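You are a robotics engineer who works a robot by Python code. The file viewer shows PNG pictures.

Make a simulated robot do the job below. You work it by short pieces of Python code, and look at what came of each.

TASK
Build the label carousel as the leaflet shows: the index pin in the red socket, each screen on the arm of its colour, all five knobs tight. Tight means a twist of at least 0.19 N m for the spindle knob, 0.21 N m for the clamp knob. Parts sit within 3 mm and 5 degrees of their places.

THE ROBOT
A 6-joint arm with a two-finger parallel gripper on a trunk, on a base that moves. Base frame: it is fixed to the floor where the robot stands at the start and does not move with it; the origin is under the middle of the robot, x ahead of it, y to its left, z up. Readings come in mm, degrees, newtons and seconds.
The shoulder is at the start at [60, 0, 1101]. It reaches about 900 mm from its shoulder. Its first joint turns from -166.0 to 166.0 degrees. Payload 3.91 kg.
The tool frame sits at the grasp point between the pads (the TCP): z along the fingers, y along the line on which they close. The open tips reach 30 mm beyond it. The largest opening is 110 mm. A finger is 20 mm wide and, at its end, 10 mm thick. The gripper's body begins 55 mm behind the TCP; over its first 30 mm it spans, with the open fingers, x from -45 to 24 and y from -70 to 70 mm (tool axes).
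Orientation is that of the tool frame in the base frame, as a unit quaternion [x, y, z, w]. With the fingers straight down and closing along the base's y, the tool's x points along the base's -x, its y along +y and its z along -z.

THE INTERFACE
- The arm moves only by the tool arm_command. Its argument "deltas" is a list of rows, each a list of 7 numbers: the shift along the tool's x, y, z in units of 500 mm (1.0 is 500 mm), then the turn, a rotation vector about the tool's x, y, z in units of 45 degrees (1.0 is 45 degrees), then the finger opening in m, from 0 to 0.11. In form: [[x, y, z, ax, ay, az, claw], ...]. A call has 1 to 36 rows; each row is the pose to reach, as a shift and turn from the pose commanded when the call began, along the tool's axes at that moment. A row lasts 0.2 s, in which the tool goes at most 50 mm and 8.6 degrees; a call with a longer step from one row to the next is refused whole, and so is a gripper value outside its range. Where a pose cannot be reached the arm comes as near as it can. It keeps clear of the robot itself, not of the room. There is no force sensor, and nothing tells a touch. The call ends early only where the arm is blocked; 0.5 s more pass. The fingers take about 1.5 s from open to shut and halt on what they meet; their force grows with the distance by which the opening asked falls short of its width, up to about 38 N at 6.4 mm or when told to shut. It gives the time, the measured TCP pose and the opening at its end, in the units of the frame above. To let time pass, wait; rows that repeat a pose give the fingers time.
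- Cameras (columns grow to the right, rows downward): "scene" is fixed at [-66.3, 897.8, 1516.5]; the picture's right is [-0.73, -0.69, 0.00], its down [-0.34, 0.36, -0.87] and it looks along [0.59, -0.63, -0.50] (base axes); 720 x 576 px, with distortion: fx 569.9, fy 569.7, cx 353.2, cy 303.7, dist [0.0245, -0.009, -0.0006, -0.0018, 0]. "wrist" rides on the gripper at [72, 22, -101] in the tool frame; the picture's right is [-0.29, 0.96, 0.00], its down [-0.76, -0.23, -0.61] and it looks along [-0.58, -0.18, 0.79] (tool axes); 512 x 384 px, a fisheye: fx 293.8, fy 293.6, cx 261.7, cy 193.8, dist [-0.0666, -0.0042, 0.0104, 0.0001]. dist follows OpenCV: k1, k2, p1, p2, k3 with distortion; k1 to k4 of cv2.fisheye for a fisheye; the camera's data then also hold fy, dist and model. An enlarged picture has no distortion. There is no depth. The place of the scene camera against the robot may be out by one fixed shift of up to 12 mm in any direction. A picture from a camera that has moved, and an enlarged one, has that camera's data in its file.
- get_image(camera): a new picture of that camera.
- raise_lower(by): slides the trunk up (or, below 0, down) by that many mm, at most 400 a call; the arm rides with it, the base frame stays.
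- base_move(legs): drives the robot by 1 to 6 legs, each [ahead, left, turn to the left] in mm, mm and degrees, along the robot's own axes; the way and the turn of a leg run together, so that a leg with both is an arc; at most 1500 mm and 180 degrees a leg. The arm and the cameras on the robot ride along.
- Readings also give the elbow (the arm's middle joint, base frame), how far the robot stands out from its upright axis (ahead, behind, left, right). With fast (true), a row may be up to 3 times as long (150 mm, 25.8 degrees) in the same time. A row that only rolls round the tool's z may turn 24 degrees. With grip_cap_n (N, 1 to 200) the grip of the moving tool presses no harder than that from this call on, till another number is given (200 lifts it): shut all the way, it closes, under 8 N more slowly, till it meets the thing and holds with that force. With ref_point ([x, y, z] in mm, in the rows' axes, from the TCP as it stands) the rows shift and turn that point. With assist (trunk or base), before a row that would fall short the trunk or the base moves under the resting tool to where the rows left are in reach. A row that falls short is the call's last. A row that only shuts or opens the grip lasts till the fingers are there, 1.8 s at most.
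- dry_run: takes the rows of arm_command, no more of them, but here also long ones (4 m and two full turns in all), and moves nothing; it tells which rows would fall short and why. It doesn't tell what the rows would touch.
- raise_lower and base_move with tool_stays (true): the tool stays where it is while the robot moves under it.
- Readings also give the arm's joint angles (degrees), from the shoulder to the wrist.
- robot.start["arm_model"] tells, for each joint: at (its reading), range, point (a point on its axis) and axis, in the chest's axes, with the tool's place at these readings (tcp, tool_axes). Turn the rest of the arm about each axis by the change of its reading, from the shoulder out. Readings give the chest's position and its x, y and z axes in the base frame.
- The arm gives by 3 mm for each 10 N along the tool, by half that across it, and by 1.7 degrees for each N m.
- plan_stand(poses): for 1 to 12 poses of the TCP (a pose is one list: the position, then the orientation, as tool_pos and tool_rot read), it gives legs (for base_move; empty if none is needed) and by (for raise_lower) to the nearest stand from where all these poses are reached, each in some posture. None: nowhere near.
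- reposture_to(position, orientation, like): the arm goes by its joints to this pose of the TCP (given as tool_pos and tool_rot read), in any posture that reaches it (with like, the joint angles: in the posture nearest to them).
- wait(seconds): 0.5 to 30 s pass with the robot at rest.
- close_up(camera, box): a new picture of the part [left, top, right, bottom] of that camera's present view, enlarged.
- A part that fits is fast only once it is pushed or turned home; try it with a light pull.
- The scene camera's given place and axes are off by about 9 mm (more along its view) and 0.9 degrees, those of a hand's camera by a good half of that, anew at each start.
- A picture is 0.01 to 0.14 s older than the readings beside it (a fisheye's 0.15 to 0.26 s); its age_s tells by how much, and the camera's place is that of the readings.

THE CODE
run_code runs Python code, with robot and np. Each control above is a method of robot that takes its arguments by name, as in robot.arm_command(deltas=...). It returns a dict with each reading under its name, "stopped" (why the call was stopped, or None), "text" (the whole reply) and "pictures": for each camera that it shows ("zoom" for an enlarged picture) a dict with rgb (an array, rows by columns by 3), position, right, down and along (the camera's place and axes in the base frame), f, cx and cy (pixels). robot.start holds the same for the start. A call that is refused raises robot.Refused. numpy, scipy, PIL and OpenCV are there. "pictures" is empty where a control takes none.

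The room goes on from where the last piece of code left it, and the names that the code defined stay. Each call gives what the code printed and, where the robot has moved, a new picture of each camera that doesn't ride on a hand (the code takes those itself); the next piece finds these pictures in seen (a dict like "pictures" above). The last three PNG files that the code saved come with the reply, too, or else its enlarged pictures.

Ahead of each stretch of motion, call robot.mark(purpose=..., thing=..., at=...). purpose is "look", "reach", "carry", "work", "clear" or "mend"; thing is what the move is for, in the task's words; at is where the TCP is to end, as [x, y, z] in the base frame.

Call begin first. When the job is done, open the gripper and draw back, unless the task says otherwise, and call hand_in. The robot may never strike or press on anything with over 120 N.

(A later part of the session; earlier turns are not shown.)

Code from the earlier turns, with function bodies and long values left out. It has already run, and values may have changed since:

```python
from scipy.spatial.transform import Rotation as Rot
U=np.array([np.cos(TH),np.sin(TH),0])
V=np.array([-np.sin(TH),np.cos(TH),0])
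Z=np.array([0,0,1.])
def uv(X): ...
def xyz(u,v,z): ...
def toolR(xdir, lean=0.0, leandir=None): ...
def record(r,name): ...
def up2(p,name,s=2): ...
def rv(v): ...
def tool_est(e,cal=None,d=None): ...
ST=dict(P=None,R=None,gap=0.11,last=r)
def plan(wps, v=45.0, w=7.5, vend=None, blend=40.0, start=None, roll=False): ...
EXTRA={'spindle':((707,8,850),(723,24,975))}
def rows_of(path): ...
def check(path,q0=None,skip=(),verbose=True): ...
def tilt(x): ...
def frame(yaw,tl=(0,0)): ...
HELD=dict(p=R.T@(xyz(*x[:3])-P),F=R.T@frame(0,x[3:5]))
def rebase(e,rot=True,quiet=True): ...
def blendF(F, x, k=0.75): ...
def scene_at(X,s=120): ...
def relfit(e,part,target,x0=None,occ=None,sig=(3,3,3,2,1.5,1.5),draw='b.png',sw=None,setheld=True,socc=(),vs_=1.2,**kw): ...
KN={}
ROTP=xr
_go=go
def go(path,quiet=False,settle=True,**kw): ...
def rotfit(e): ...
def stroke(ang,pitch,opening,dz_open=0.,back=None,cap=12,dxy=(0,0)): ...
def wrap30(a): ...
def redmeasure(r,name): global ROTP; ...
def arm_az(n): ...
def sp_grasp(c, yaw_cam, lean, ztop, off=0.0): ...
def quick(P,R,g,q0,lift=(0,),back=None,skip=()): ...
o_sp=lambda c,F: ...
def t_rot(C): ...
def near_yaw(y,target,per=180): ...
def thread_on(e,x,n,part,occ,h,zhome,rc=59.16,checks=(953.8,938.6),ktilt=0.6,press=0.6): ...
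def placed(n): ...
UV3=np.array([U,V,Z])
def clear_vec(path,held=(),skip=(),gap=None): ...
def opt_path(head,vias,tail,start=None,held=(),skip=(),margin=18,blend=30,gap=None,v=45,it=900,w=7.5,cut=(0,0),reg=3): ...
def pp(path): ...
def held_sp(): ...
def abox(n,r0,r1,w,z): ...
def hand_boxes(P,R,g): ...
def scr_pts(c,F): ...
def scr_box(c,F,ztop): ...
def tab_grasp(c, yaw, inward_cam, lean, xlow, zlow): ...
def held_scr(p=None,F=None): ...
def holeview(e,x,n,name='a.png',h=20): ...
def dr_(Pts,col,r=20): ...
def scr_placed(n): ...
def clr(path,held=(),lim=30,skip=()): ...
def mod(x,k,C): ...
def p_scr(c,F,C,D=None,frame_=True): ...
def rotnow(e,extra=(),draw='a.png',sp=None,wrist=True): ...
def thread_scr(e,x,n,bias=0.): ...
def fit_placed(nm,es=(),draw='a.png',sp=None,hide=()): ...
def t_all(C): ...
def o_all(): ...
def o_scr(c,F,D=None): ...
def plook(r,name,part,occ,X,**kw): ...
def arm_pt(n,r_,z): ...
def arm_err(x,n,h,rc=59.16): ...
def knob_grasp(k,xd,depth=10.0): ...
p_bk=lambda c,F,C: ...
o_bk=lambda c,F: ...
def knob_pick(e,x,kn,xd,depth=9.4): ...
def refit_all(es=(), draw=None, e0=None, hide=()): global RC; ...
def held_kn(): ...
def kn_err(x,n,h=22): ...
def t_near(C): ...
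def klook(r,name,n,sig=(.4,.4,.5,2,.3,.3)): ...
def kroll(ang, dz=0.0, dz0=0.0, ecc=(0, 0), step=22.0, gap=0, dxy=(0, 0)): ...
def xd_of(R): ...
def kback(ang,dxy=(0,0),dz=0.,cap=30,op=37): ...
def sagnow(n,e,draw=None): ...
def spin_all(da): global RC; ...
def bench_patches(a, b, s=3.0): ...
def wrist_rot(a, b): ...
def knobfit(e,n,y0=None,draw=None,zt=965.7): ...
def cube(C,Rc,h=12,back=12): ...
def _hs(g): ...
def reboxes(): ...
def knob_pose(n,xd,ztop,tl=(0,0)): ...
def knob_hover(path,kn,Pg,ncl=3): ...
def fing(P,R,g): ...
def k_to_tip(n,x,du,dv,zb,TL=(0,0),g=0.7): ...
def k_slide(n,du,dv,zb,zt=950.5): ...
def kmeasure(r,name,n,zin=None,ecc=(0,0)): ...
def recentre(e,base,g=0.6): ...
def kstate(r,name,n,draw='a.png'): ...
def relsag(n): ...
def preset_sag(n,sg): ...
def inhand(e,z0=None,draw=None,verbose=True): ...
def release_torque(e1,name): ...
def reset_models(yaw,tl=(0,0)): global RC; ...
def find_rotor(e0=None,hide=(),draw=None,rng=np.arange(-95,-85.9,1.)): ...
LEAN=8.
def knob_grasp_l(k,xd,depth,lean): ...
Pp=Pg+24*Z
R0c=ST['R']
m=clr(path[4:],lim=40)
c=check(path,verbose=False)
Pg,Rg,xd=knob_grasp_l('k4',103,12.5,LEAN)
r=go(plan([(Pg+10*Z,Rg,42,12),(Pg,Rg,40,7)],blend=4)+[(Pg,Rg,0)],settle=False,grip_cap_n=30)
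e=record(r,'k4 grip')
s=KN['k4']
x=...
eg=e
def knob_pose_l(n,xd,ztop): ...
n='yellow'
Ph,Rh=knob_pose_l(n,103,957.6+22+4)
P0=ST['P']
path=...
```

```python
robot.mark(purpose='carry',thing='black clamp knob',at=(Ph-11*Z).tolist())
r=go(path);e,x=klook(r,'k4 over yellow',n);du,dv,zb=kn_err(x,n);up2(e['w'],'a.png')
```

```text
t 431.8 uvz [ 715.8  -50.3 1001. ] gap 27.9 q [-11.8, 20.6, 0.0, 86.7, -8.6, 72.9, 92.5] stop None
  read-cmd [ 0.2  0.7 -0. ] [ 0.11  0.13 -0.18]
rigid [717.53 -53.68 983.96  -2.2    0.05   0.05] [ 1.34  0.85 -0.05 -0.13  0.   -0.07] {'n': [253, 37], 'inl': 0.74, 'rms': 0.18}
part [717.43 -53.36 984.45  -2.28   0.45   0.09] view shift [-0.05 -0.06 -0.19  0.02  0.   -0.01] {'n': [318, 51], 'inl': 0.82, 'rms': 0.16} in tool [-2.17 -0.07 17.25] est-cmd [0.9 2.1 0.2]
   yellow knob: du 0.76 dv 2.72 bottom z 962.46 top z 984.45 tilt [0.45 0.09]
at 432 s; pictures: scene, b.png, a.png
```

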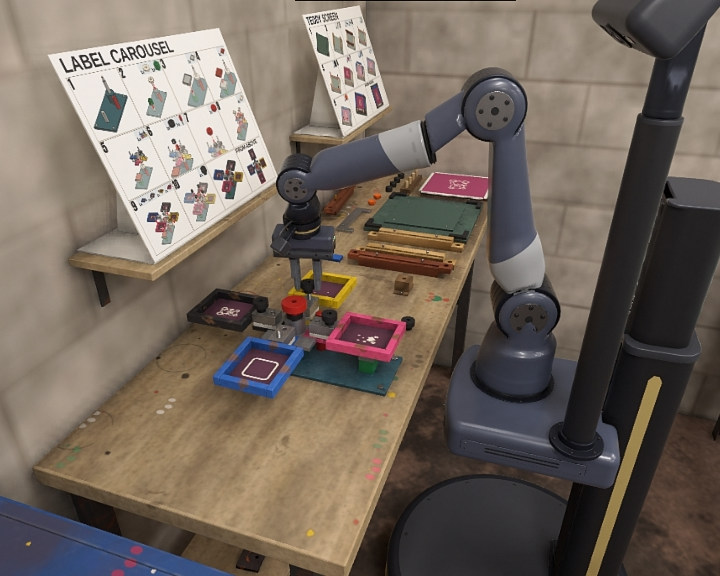

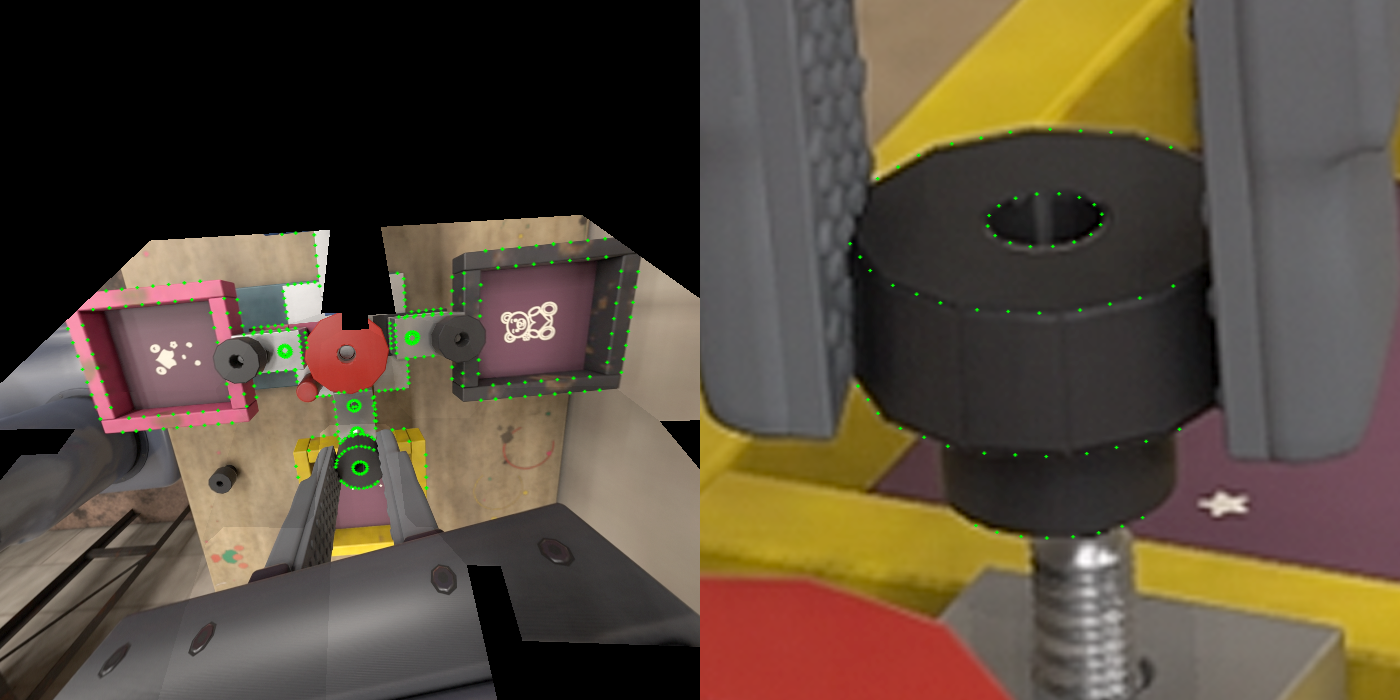

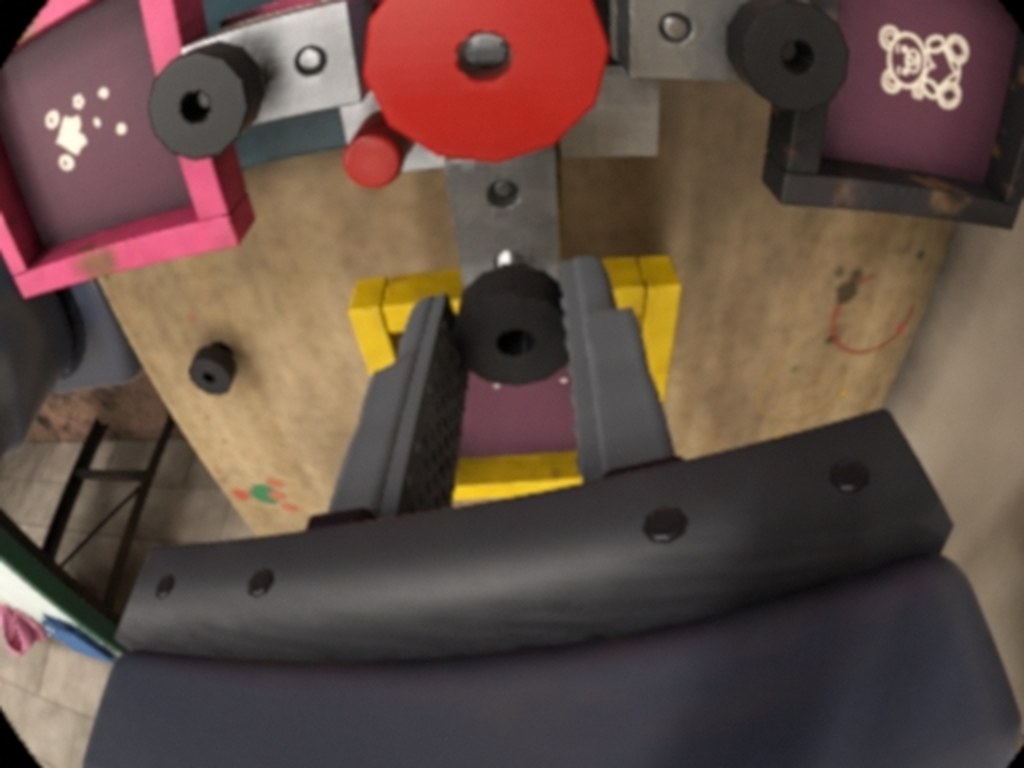

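```python
e,x,du,dv,zb=k_to_tip(n,x,du,dv,zb,g=0.8)
```

```text
t 432.9 uvz [714.6 -52.  996.1] gap 27.9 q [-11.8, 20.6, 0.0, 87.5, -9.2, 72.0, 92.8] stop None
  read-cmd [-0.4  1.1 -0.2] [-0.13 -0.12  0.02]
rigid [716.45 -57.03 979.26  -2.3    0.13  -0.03] [ 0.91 -0.56  0.1   0.01  0.1  -0.07] {'n': [265, 51], 'inl': 0.83, 'rms': 0.17}
part [716.52 -56.97 979.19  -2.26   0.28  -0.11] view shift [-0.02  0.02  0.09 -0.01 -0.    0.  ] {'n': [311, 55], 'inl': 0.85, 'rms': 0.16} in tool [-2.13  0.03 17.41] est-cmd [ 0.4  0.8 -0.2]
   yellow knob: du -0.07 dv -0.95 bottom z 957.19 top z 979.19 tilt [ 0.28 -0.11]
at 433 s; pictures: scene, b.png
```

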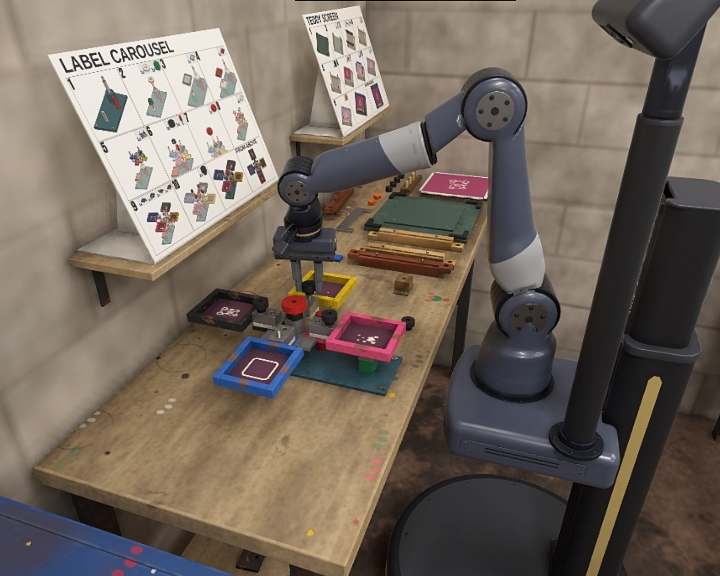

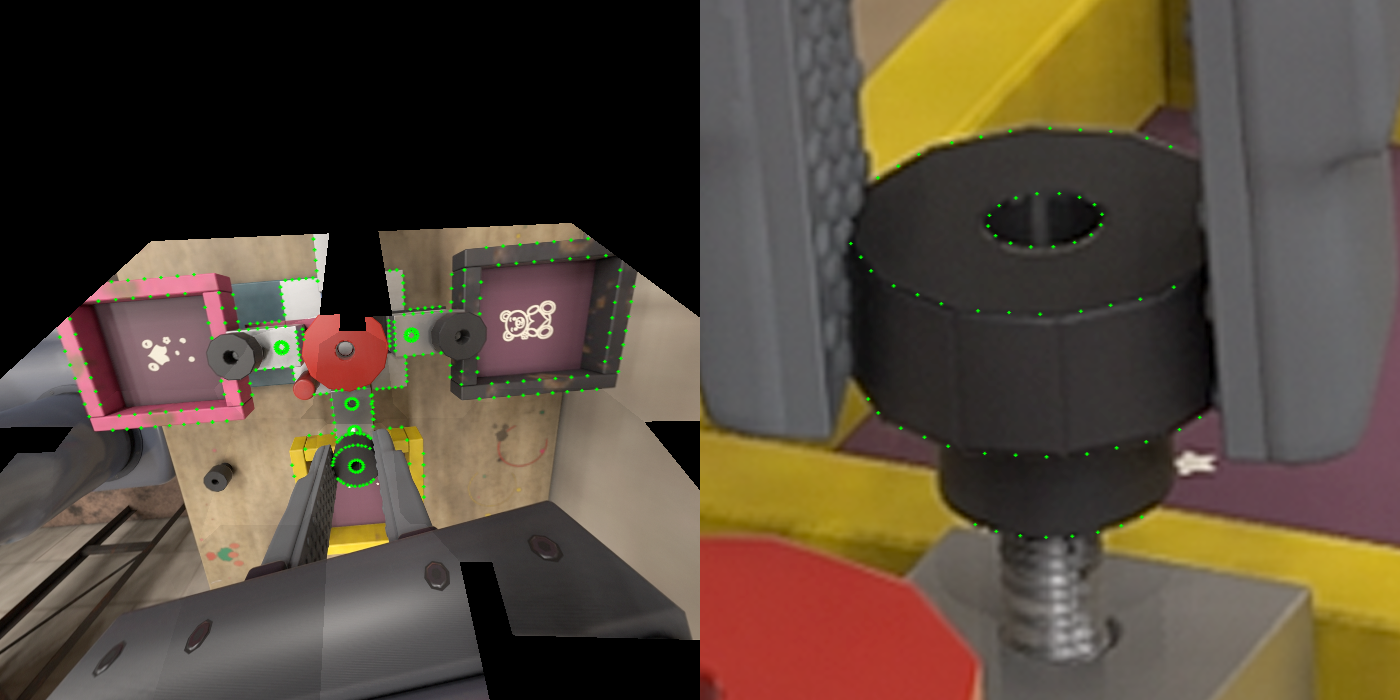

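```python
e,x,du,dv,zb=k_slide(n,du*0.7,dv*0.7,zb,zt=949.8)
```

```text
t 434.4 uvz [714.9 -51.4 987.6] gap 27.9 q [-11.8, 21.1, 0.0, 88.3, -9.2, 70.8, 93.0] stop None
  read-cmd [-0.2  1.2 -1.3] [ 0.19 -0.02 -0.07]
rigid [716.82 -56.52 971.8   -2.2    0.3   -0.11] [ 1.31  0.01 -1.22 -0.01  0.05 -0.03] {'n': [241, 28], 'inl': 0.79, 'rms': 0.17}
part [716.81 -56.68 971.62  -1.9    0.54  -0.08] view shift [ 0.02  0.03  0.04 -0.01 -0.01  0.02] {'n': [307, 53], 'inl': 0.88, 'rms': 0.16} in tool [-2.27 -0.04 17.65] est-cmd [ 0.7  0.7 -0.2]
   yellow knob: du 0.20 dv -0.55 bottom z 949.62 top z 971.62 tilt [ 0.54 -0.08]
at 434 s; pictures: scene, b.png
```

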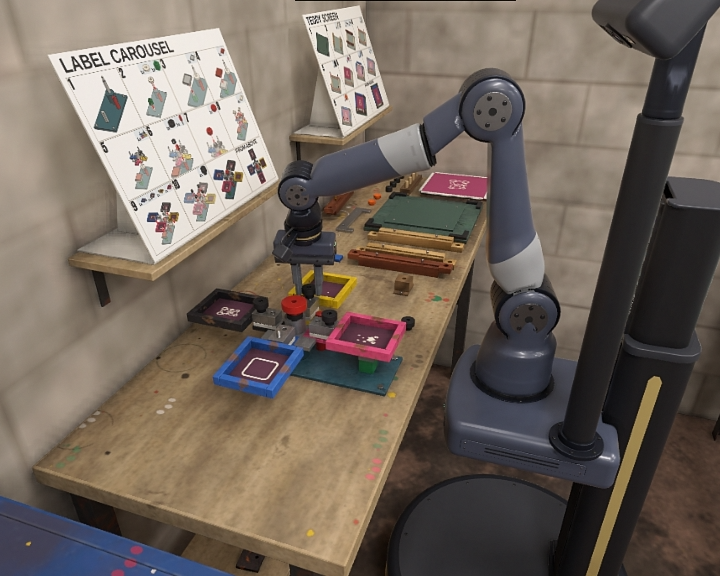

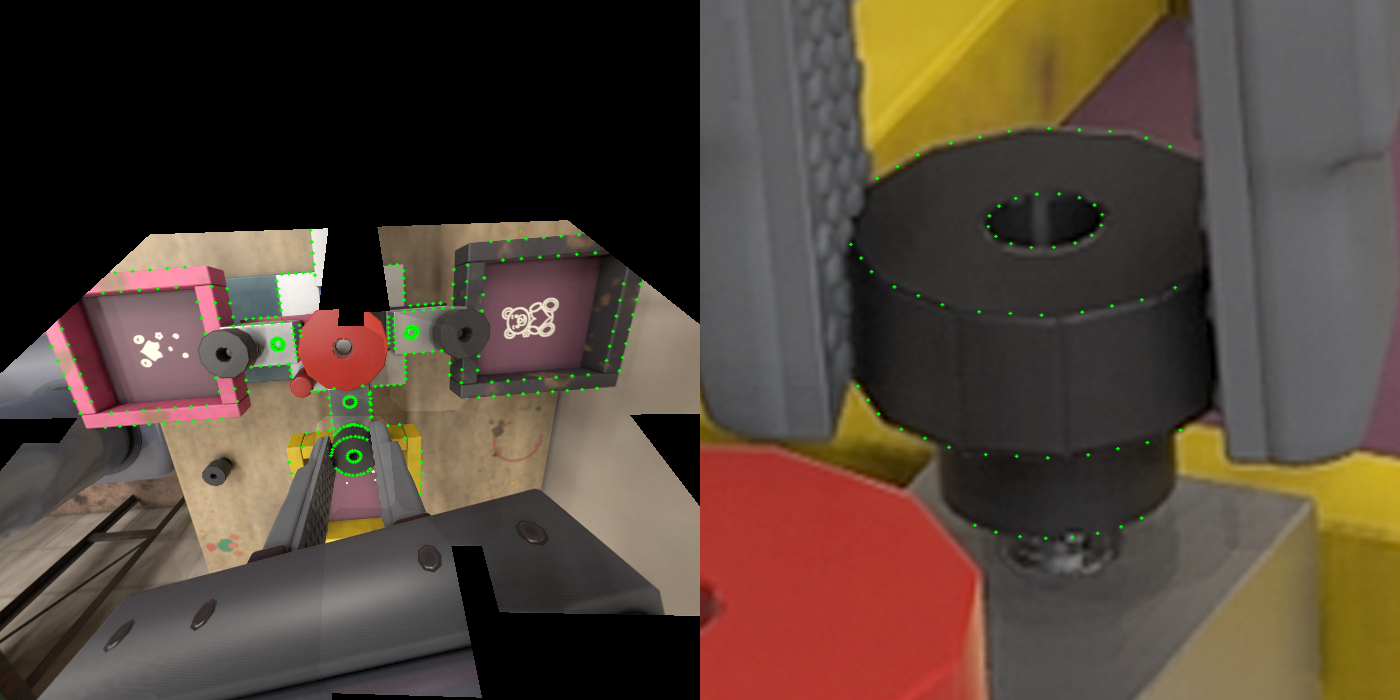

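```python
print(ST['last']['clock'],uv(ST['P']),xd_of(ST['R']),n,e['name'],x.round(2))
ek,xk=e,x.copy()
Pe,Re=tool_est(ek);offP=Pe-ST['P'];offR=Re@ST['R'].T;print('est-cmd',uv(offP),np.degrees(Rot.from_matrix(offR).as_rotvec()).round(2))
xd0=xk[3]+105
Rv=offR.T@tilt(ROTP[4:6]*0.5)@toolR(xd0);Pv=arm_pt(n,71.16,970.8-11.5+30)-offP
print(uv(Pv),xd_of(Rv))
sav=(ST['P'].copy(),ST['R'].copy())
ST['P'],ST['R']=Pv,Rv
back=kroll(240,0,0,gap=37);ST['P'],ST['R']=back[-1][:2];fw=kroll(-300,1.04,.4,gap=28)
ST['P'],ST['R']=sav
path=[(ST['P']-0.7*Z,ST['R'],0),(ST['P']-0.7*Z,ST['R'],38),((ST['P']+Pv)/2,blendF(ST['R'],Rv,.5) if False else Rot.from_rotvec(.5*Rot.from_matrix(Rv@ST['R'].T).as_rotvec()).as_matrix()@ST['R'],38),(Pv,Rv,37)]+back
check(path+fw,skip=('stud yellow',));clr(path+fw,lim=25)
print(robot.dry_run(deltas=rows_of(path))['text'])
```

```text
434.4 [715.  -52.6 988.9] 103.33967491186799 yellow k down yellow [716.81 -56.68 971.62  -1.9    0.54  -0.08]
est-cmd [ 0.7  0.7 -0.2] [ 0.09  0.01 -0.14]
[715.9 -56.6 989.5] 103.24394796812611
31 rows; bad 0 q end [ -7.  21.  87.  -0.  71. 145.] j5 min 71.0 j6 -155.0 145.0 dq [ 2.  0.  0.  5.  0. 22.] {'shelf': (18.4, 'cam', 30), 'knob': (14.3, 'finger', 15), 'pin': (22.9, 'finger', 10), 'stud black': (48.3, 'finger', 1), 'stud pink': (47.9, 'finger', 10), 'sq': (41.7, 'finger', 30), 'armU': (51.3, 'finger', 15), 'armV': (41.2, 'finger', 0), 'in yellow': (14.9, 'finger', 24), 'sp yellow': (33.7, 'finger', 0), 'sp black': (53.9, 'finger', 6), 'tab pink': (41.0, 'finger', 8), 'tab black': (41.7, 'finger', 5), 'tab yellow': (12.3, 'finger', 0), 'frame yellow': (16.3, 'finger', 30), 'in black': (55.0, 'finger', 5), 'sp pink': (53.3, 'finger', 9), 'in pink': (54.3, 'finger', 8), 'leaflet': (29.9, 'cam', 30)}
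{'shelf': (18, 30), 'knob': (14, 15), 'pin': (23, 10), 'stud yellow': (8, 26), 'in yellow': (15, 24), 'tab yellow': (12, 0), 'frame yellow': (16, 30)}
would fall short: row 13, 14, 15, 16 (row 13: joint 6 at its end (1 is at the shoulder); short by 1.0 mm and 91.0 degrees; another posture of the arm reaches the last pose; with assist the robot looks for a place from which the rows are in reach)
at 434 s; pictures: scene
```

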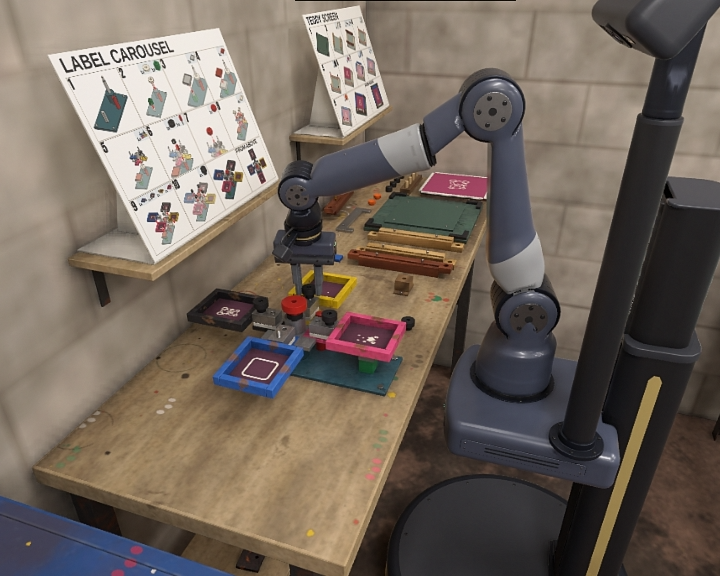

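```python
print(np.array(rows_of(path)).round(3))
```

```text
[[ 0.    0.    0.    0.    0.    0.    0.  ]
 [ 0.    0.    0.    0.    0.    0.    0.04]
 [-0.   -0.    0.    0.    0.1   0.    0.04]
 [-0.01 -0.    0.    0.    0.19  0.    0.04]
 [-0.01 -0.    0.   -0.02  0.19 -0.24  0.04]
 [-0.01 -0.    0.   -0.05  0.18 -0.72  0.04]
 [-0.01 -0.    0.   -0.09  0.18 -1.21  0.04]
 [-0.01 -0.    0.   -0.13  0.16 -1.69  0.04]
 [-0.01 -0.    0.   -0.16  0.14 -2.17  0.04]
 [-0.01 -0.    0.   -0.2   0.12 -2.66  0.04]
 [-0.01 -0.    0.   -0.23  0.08 -3.14  0.04]
 [-0.01 -0.    0.   -0.27  0.04 -3.62  0.04]
 [-0.01 -0.    0.    0.29  0.01  3.87  0.04]
 [-0.01 -0.    0.    0.25  0.06  3.39  0.04]
 [-0.01 -0.    0.    0.22  0.1   2.9   0.04]
 [-0.01 -0.    0.    0.2   0.12  2.66  0.04]]
at 434 s; pictures: none, as the robot has not moved
```

```python
robot.mark(purpose='work',thing='black clamp knob',at=Pv.tolist())
_go(path[:4],quiet=True)
r=_go(kroll(240,0,0,gap=37),quiet=False)
e=record(r,'k4 regrip open');e['sp']=scene_at(arm_pt(n,71.16,962))
y=knobfit(e,n,y0=xk[3],draw='b.png',zt=970.8);P,R=tool_est(e);print('est-cmd',uv(P-ST['P']),'tilt',np.degrees([R[:,2]@V,-R[:,2]@U]).round(2),xd_of(R))
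```

```text
t 438.9 uvz [714.8 -57.  988.7] gap 36.4 q [-7.0, 21.2, 0.0, 87.7, -0.2, 71.0, -154.6] stop None
  read-cmd [-1.1 -0.5 -0.8] [-0.09 -0.09 -0.16]
   knob [717.05 -56.22 970.42  -0.77   0.03  -0.03] in tool [ 0.03 -0.67 18.14] vs hand 2.0 vs rotor -0.8 {'n': [246, 0], 'inl': 0.83, 'rms': 0.17}
est-cmd [ 0.8 -0.2 -0.9] tilt [-0.16 -0.17] -17.74969901202618
at 439 s; pictures: scene, b.png
```

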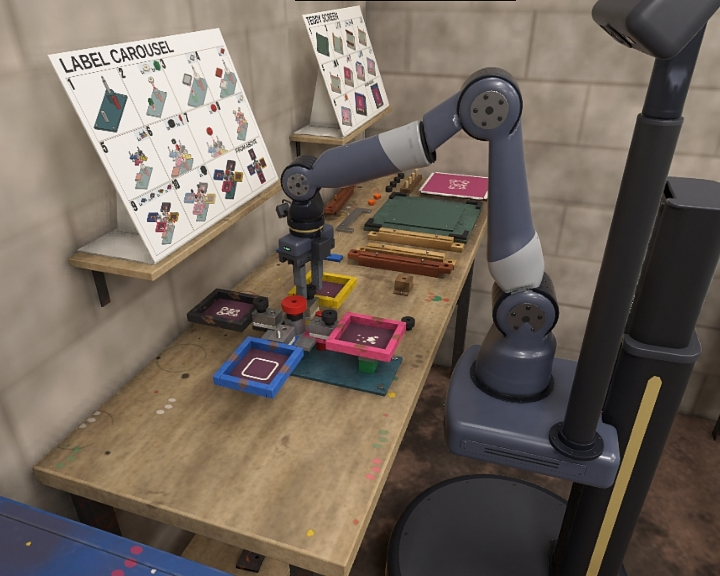

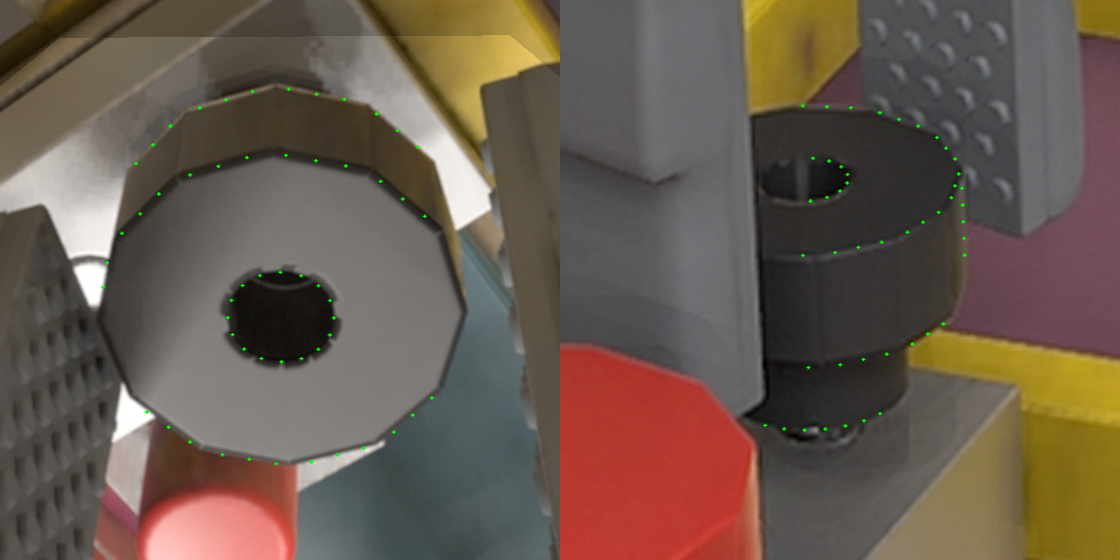

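```python
P1=ST['P']+0.6*(R@np.array([0.03,-0.67,0]));R1=rv([0,0,1.0])@ST['R']
_go([(P1,R1,0)],quiet=True,grip_cap_n=20)
HELD['p']=np.array([0,0,18.1])
r=go(kroll(-300,1.25*300/360,0.5));e,x=kmeasure(r,'k4 s1',n);TURN=300
base=tool_est(e)[0]-ST['P']
```

```text
t 443.1 uvz [716.2 -55.6 988.5] gap 29.0 q [-7.1, 21.4, 0.0, 87.5, -0.3, 71.3, 144.6] stop None
  read-cmd [0.2 0.6 0.6] [-0.22 -0.06 -0.35]
rigid [716.59 -56.36 969.83 -61.15   0.26   0.04] [ 0.51 -0.5  -0.7   0.22  0.14 -0.06] {'n': [292, 10], 'inl': 0.77, 'rms': 0.18}
part [716.86 -56.11 969.67 -59.67   0.48  -0.36] view shift [-0.03 -0.11 -0.02  0.06  0.01 -0.02] {'n': [362, 23], 'inl': 0.87, 'rms': 0.18} in tool [ 0.45 -0.04 18.24] est-cmd [ 0.5 -0.3 -0. ]
   knob top 969.67  knob-vs-hand 1.5  gap 29.00  hand off stud [-0.07 -0.54]  tool tilt [0.02 0.07] j6 145
at 443 s; pictures: scene, b.png
```

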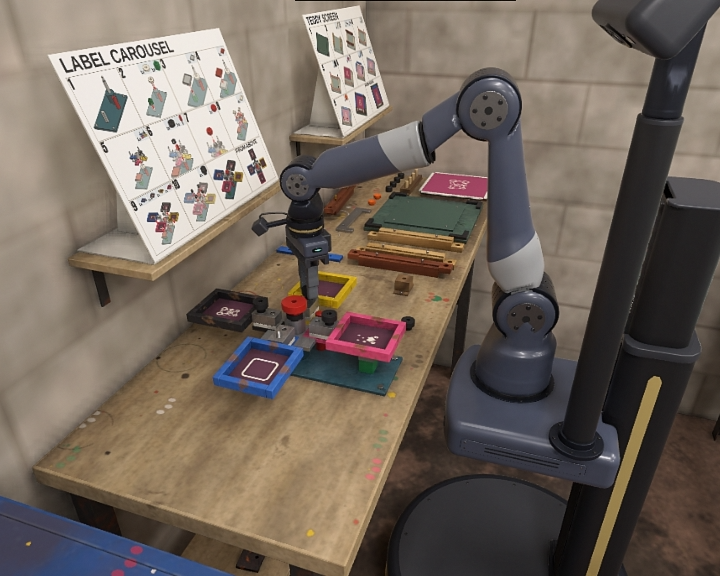

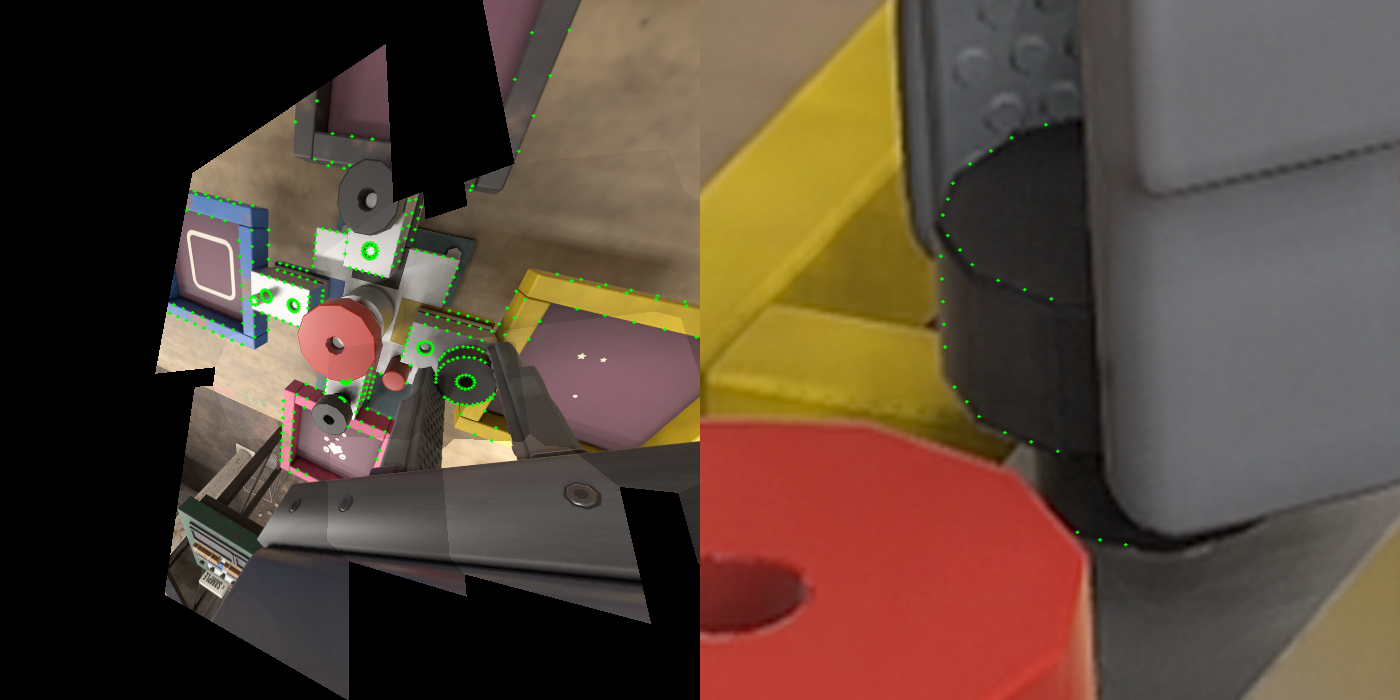

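```python
for i in (2,3):
    dxy=tuple(np.clip(-0.6*e['ax'],-1,1))
    kback(300,dxy,cap=20);r=go(kroll(-300,1.25*300/360));TURN+=300;e,x=kmeasure(r,'k4 s%d'%i,n)
    if abs(x[2]-(970.75-1.25*TURN/360))>0.6 or r['stopped']: print('unexpected');break
print(TURN)
```

```text
t 451.8 uvz [714.7 -54.5 986.5] gap 28.3 q [-7.2, 21.3, 0.0, 87.8, -0.3, 70.9, 144.7] stop None
  read-cmd [-1.4  1.4 -0.4] [-0.06 -0.09 -0.19]
rigid [716.52 -56.48 968.34 -60.39   0.35   0.05] [ 1.77 -0.97 -0.67  0.3   0.18  0.66] {'n': [260, 10], 'inl': 0.73, 'rms': 0.17}
part [716.83 -56.13 968.52 -59.84   0.39  -0.32] view shift [-0.01 -0.08 -0.02  0.05  0.02 -0.  ] {'n': [344, 24], 'inl': 0.84, 'rms': 0.18} in tool [ 0.52 -0.07 18.04] est-cmd [ 0.4 -0.7 -0.3]
   knob top 968.52  knob-vs-hand 0.6  gap 28.30  hand off stud [-0.12 -0.62]  tool tilt [ 0.1  -0.06] j6 145
t 460.4 uvz [715.1 -55.9 987.7] gap 27.9 q [-7.0, 21.3, 0.0, 87.8, 0.0, 71.0, 144.4] stop None
  read-cmd [-1.1 -0.4  1.9] [-0.03  0.07 -0.19]
rigid [716.18 -56.89 969.18 -60.87   0.08   0.1 ] [ 0.92 -0.82 -0.98  0.03  0.12  0.1 ] {'n': [294, 6], 'inl': 0.77, 'rms': 0.17}
part [716.57 -56.45 967.35 -61.64   0.44  -0.29] view shift [-0.03 -0.06 -0.02  0.02  0.02 -0.03] {'n': [353, 17], 'inl': 0.84, 'rms': 0.17} in tool [ 0.65 -0.05 19.84] est-cmd [ 0.  -1.4  1.4]
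   knob top 967.35  knob-vs-hand -0.7  gap 27.90  hand off stud [-0.52 -1.02]  tool tilt [0.04 0.16] j6 144
900
at 460 s; pictures: scene, b.png
```

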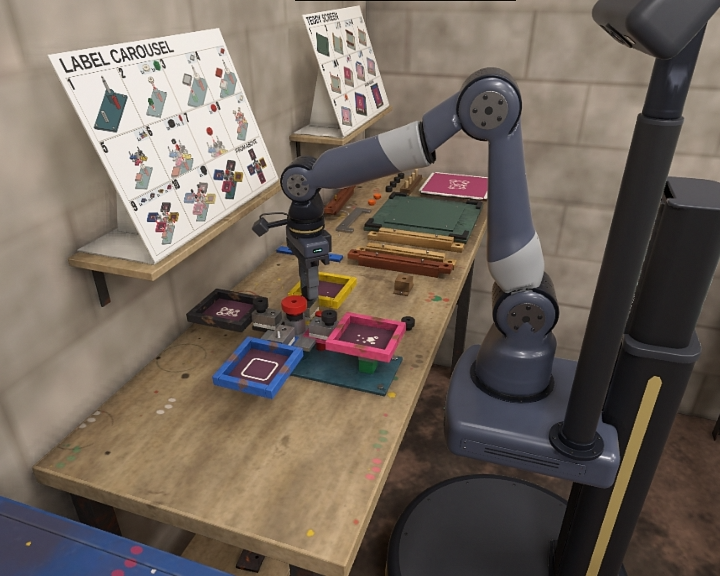

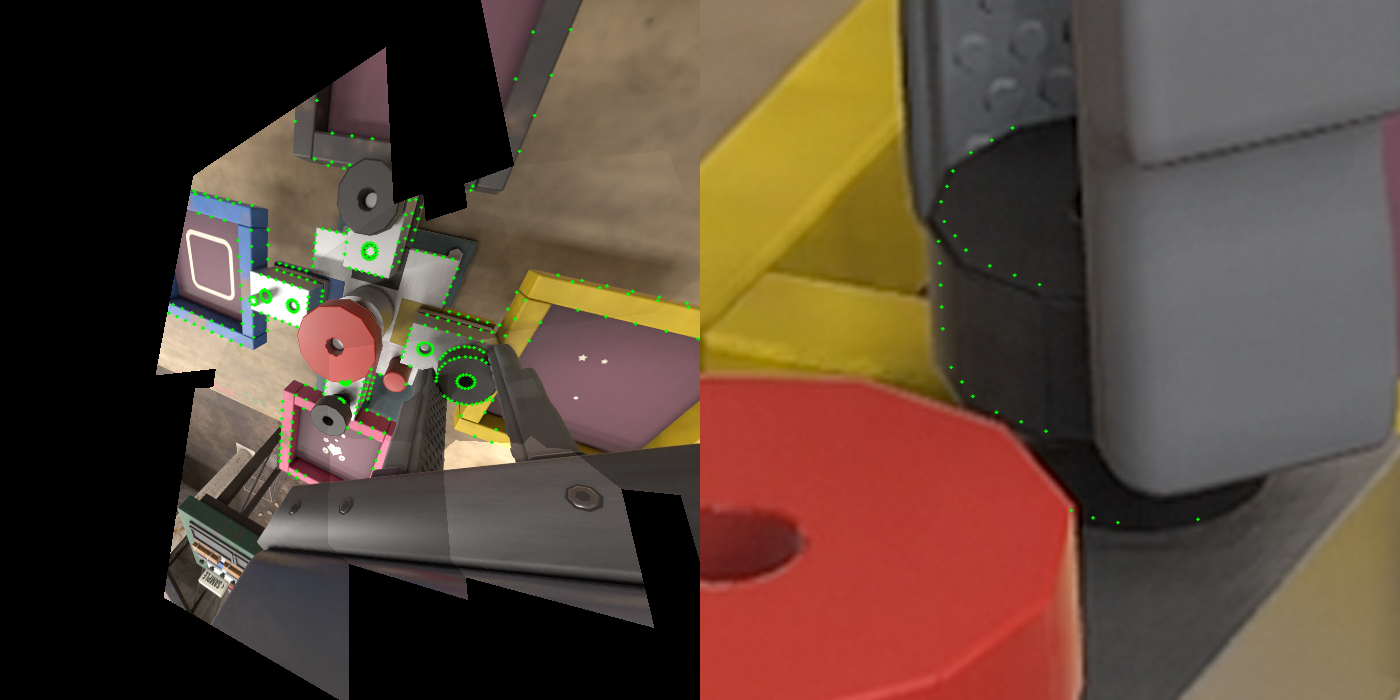

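```python
dxy=tuple(np.clip(-0.6*e['ax'],-1,1))
kback(300,dxy,dz=0.8,cap=20);r=go(kroll(-300,1.25*300/360));TURN+=300;e,x=kmeasure(r,'k4 s4',n,zin=18.8)
refit_all(hide=o_bk(arm_pt(n,71.16,966),frame(0)),draw='a.png');print('relsag',relsag(n),'-> remaining',relsag(n)/0.00947)
```

```text
t 468.9 uvz [715.1 -55.4 984.5] gap 29.3 q [-7.3, 21.5, 0.0, 87.9, -0.3, 70.5, 144.6] stop None
  read-cmd [-1.4 -0.5  0.5] [-0.22 -0.06 -0.19]
rigid [716.73 -56.3  965.95 -60.65   0.27   0.06] [-0.13 -0.2  -1.75  0.23  0.16  0.21] {'n': [292, 12], 'inl': 0.76, 'rms': 0.18}
part [716.87 -56.18 966.2  -61.05   0.24  -0.34] view shift [ 0.02 -0.1  -0.17  0.07  0.06 -0.  ] {'n': [347, 19], 'inl': 0.84, 'rms': 0.18} in tool [ 0.22 -0.05 18.39] est-cmd [ 0.2 -1.5  0.6]
   knob top 966.20  knob-vs-hand -0.4  gap 29.30  hand off stud [ 0.11 -0.46]  tool tilt [ 0.06 -0.07] j6 145
rotor [716.68  15.44 915.19 -89.82  -0.53   0.04] {'n': [43, 103, 110, 63, 128], 'inl': 0.87, 'rms': 0.16}
   pink radial,side,lift,yaw,roll,sag [-0.36  0.18 -0.07 -0.28 -0.33  0.12]
   black radial,side,lift,yaw,roll,sag [ 0.1   0.24 -0.57 -0.24  0.27 -0.05]
   yellow radial,side,lift,yaw,roll,sag [-0.41 -0.09  0.54  0.23  0.07  2.65]
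   blue radial,side,lift,yaw,roll,sag [-0.42  0.1   1.18 -0.79 -0.11  2.23]
relsag 2.6447637160233195 -> remaining 279.27811151249415
at 469 s; pictures: scene, b.png, a.png
```

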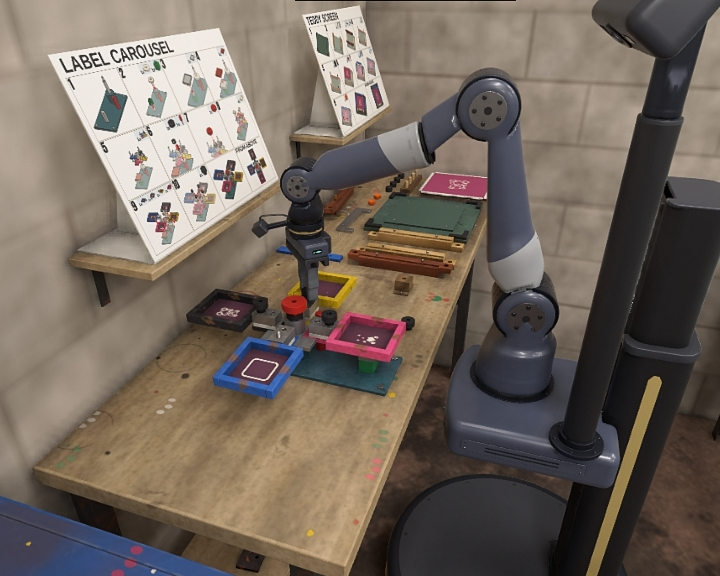

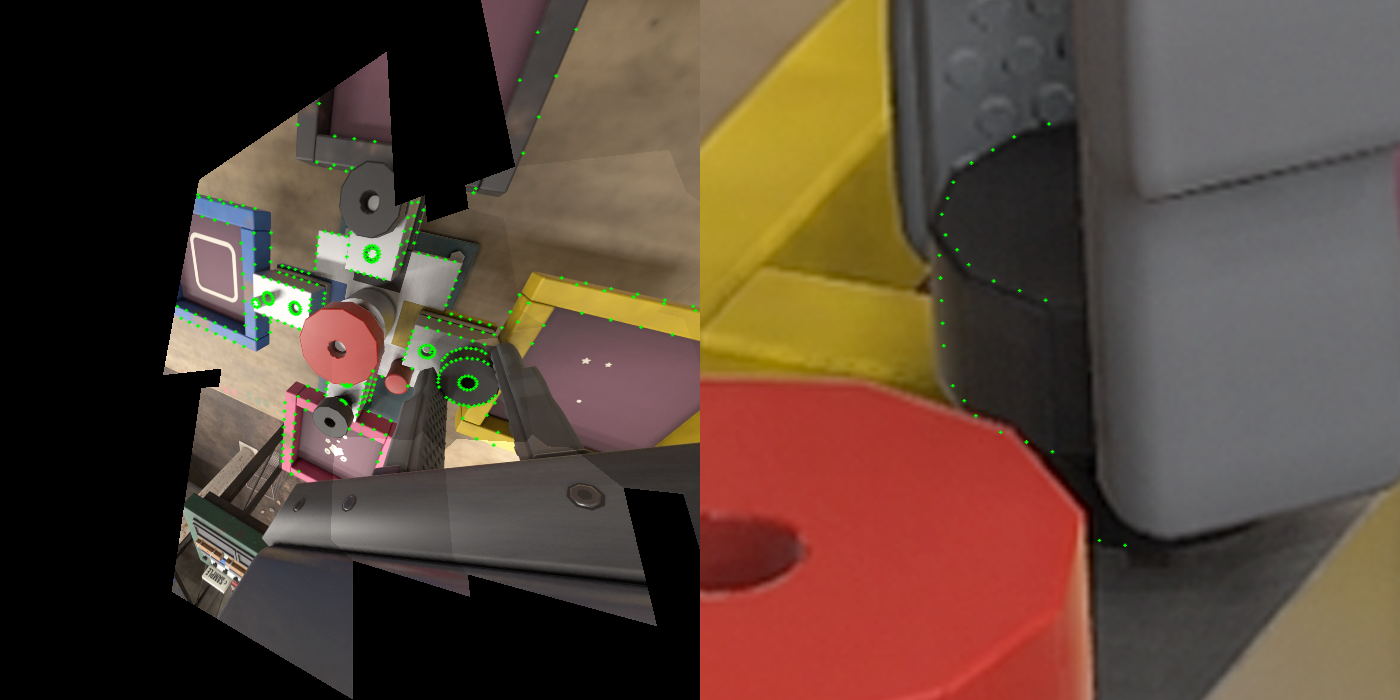

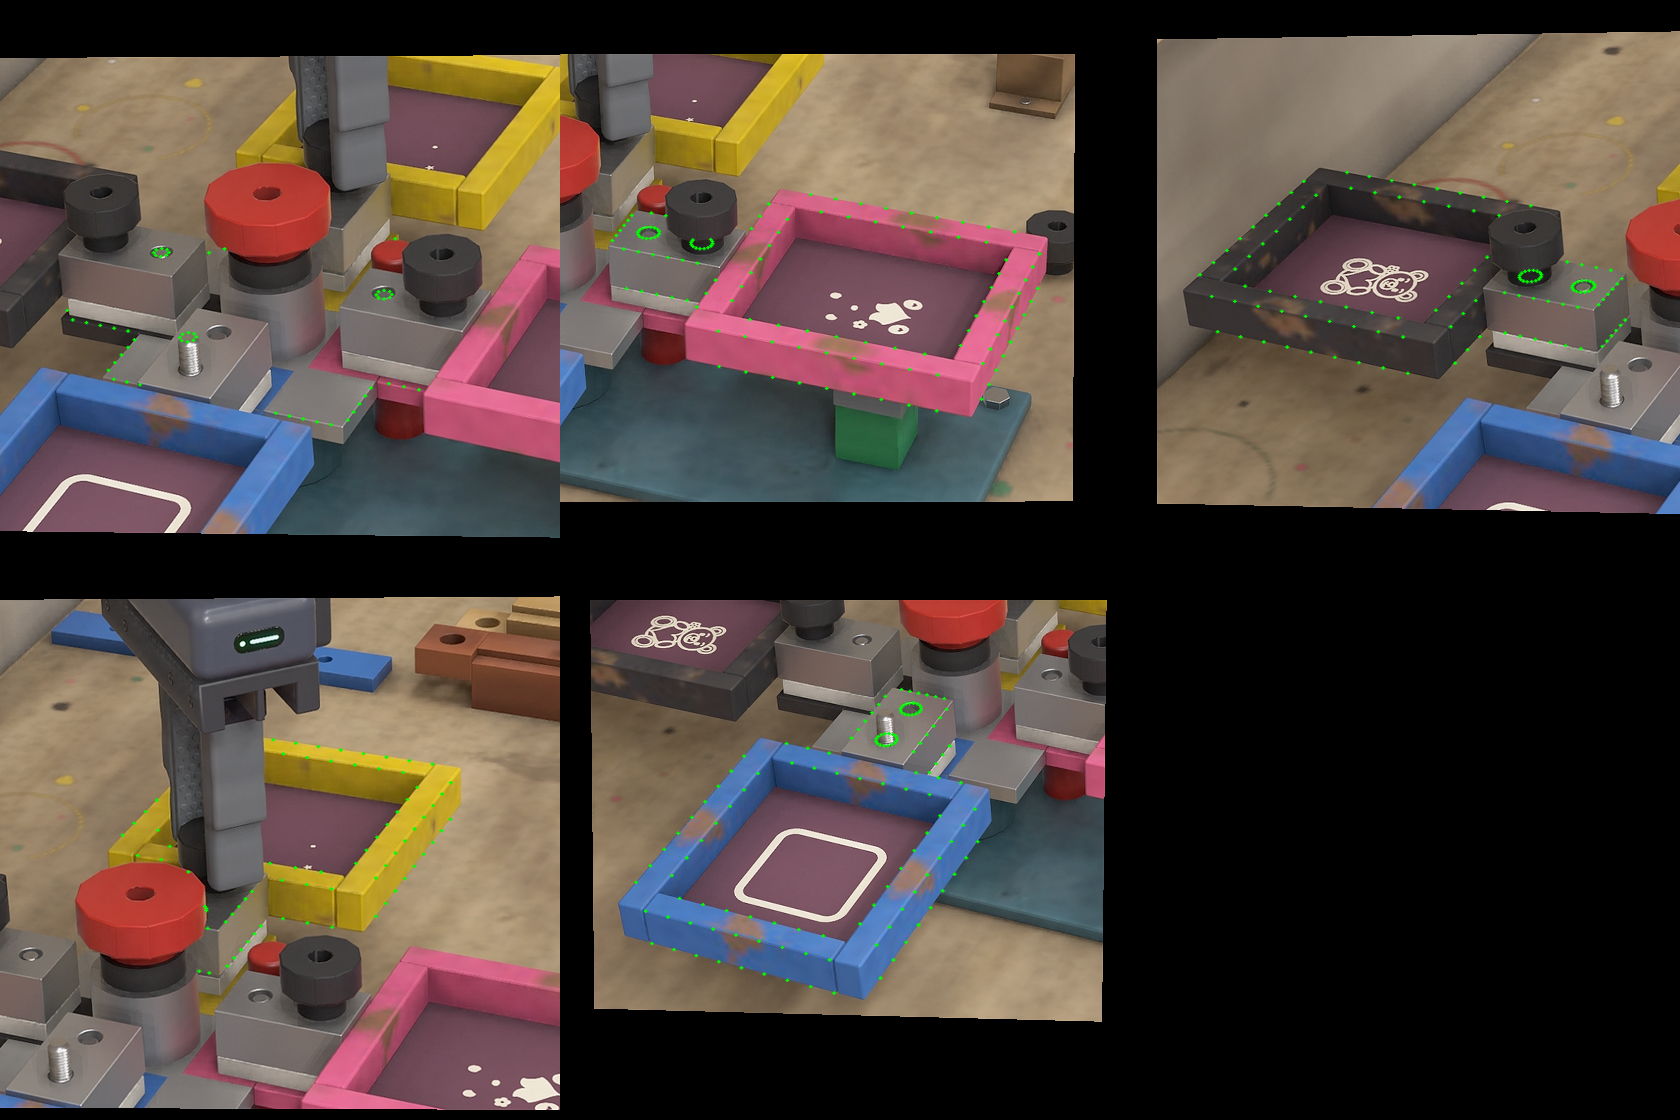

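```python
ROTP[4:6]=[-0.15,-0.03]
dxy=tuple(np.clip(-0.6*e['ax'],-1,1))
kback(300,dxy,cap=200);r=go(kroll(-225,1.25*225/360));TURN+=225
preset_sag(n,0.5)
e,x=kmeasure(r,'k4 s5',n,zin=18.4)
refit_all(hide=o_bk(arm_pt(n,71.16,966),frame(0)),draw='a.png');print('relsag',relsag(n),'-> remaining',relsag(n)/0.00947);sagnow(n,e);y=inhand(e)
```

```text
t 477.0 uvz [717.2 -55.  983.5] gap 28.1 q [-7.1, 21.7, 0.0, 88.0, 0.1, 70.4, 69.4] stop None
  read-cmd [ 0.8 -0.4  0.3] [ 0.06  0.19 -0.26]
rigid [717.11 -55.58 964.83  13.97  -0.08   0.04] [-0.46 -0.71 -1.16 -0.09  0.01  0.07] {'n': [244, 13], 'inl': 0.63, 'rms': 0.19}
part [717.22 -55.71 965.59  16.5    0.4    0.12] view shift [ 0.05 -0.08 -0.41  0.11  0.07 -0.  ] {'n': [306, 53], 'inl': 0.77, 'rms': 0.17} in tool [-0.11  0.01 17.22] est-cmd [ 0.8 -1.1 -0.4]
   knob top 965.59  knob-vs-hand 2.5  gap 28.10  hand off stud [0.25 0.  ]  tool tilt [0.18 0.2 ] j6 69
rotor [716.72  15.48 915.16 -89.57  -0.64  -0.05] {'n': [41, 104, 113, 68, 125], 'inl': 0.85, 'rms': 0.15}
   pink radial,side,lift,yaw,roll,sag [-0.3   0.15  0.14 -0.37 -0.33 -0.  ]
   black radial,side,lift,yaw,roll,sag [-0.02  0.17 -0.58 -0.38  0.28  0.1 ]
   yellow radial,side,lift,yaw,roll,sag [-0.71  0.02 -0.07 -0.39 -0.05  0.54]
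   blue radial,side,lift,yaw,roll,sag [-0.47  0.06  1.25 -0.87  0.05  2.14]
relsag 0.537095795284583 -> remaining 56.71550108601721
   yellow screen sag -0.09 tab top 943.70 {'n': [64, 44], 'inl': 0.82, 'rms': 0.16}
   k4 s5: in hand [-0.63 -0.38 18.1 ] lag -0.1 [(20, np.float64(-0.4)), (20, np.float64(-0.6)), (24, np.float64(-0.1)), (24, np.float64(-0.1)), (16, np.float64(7.2))]
at 477 s; pictures: scene, b.png, a.png
```

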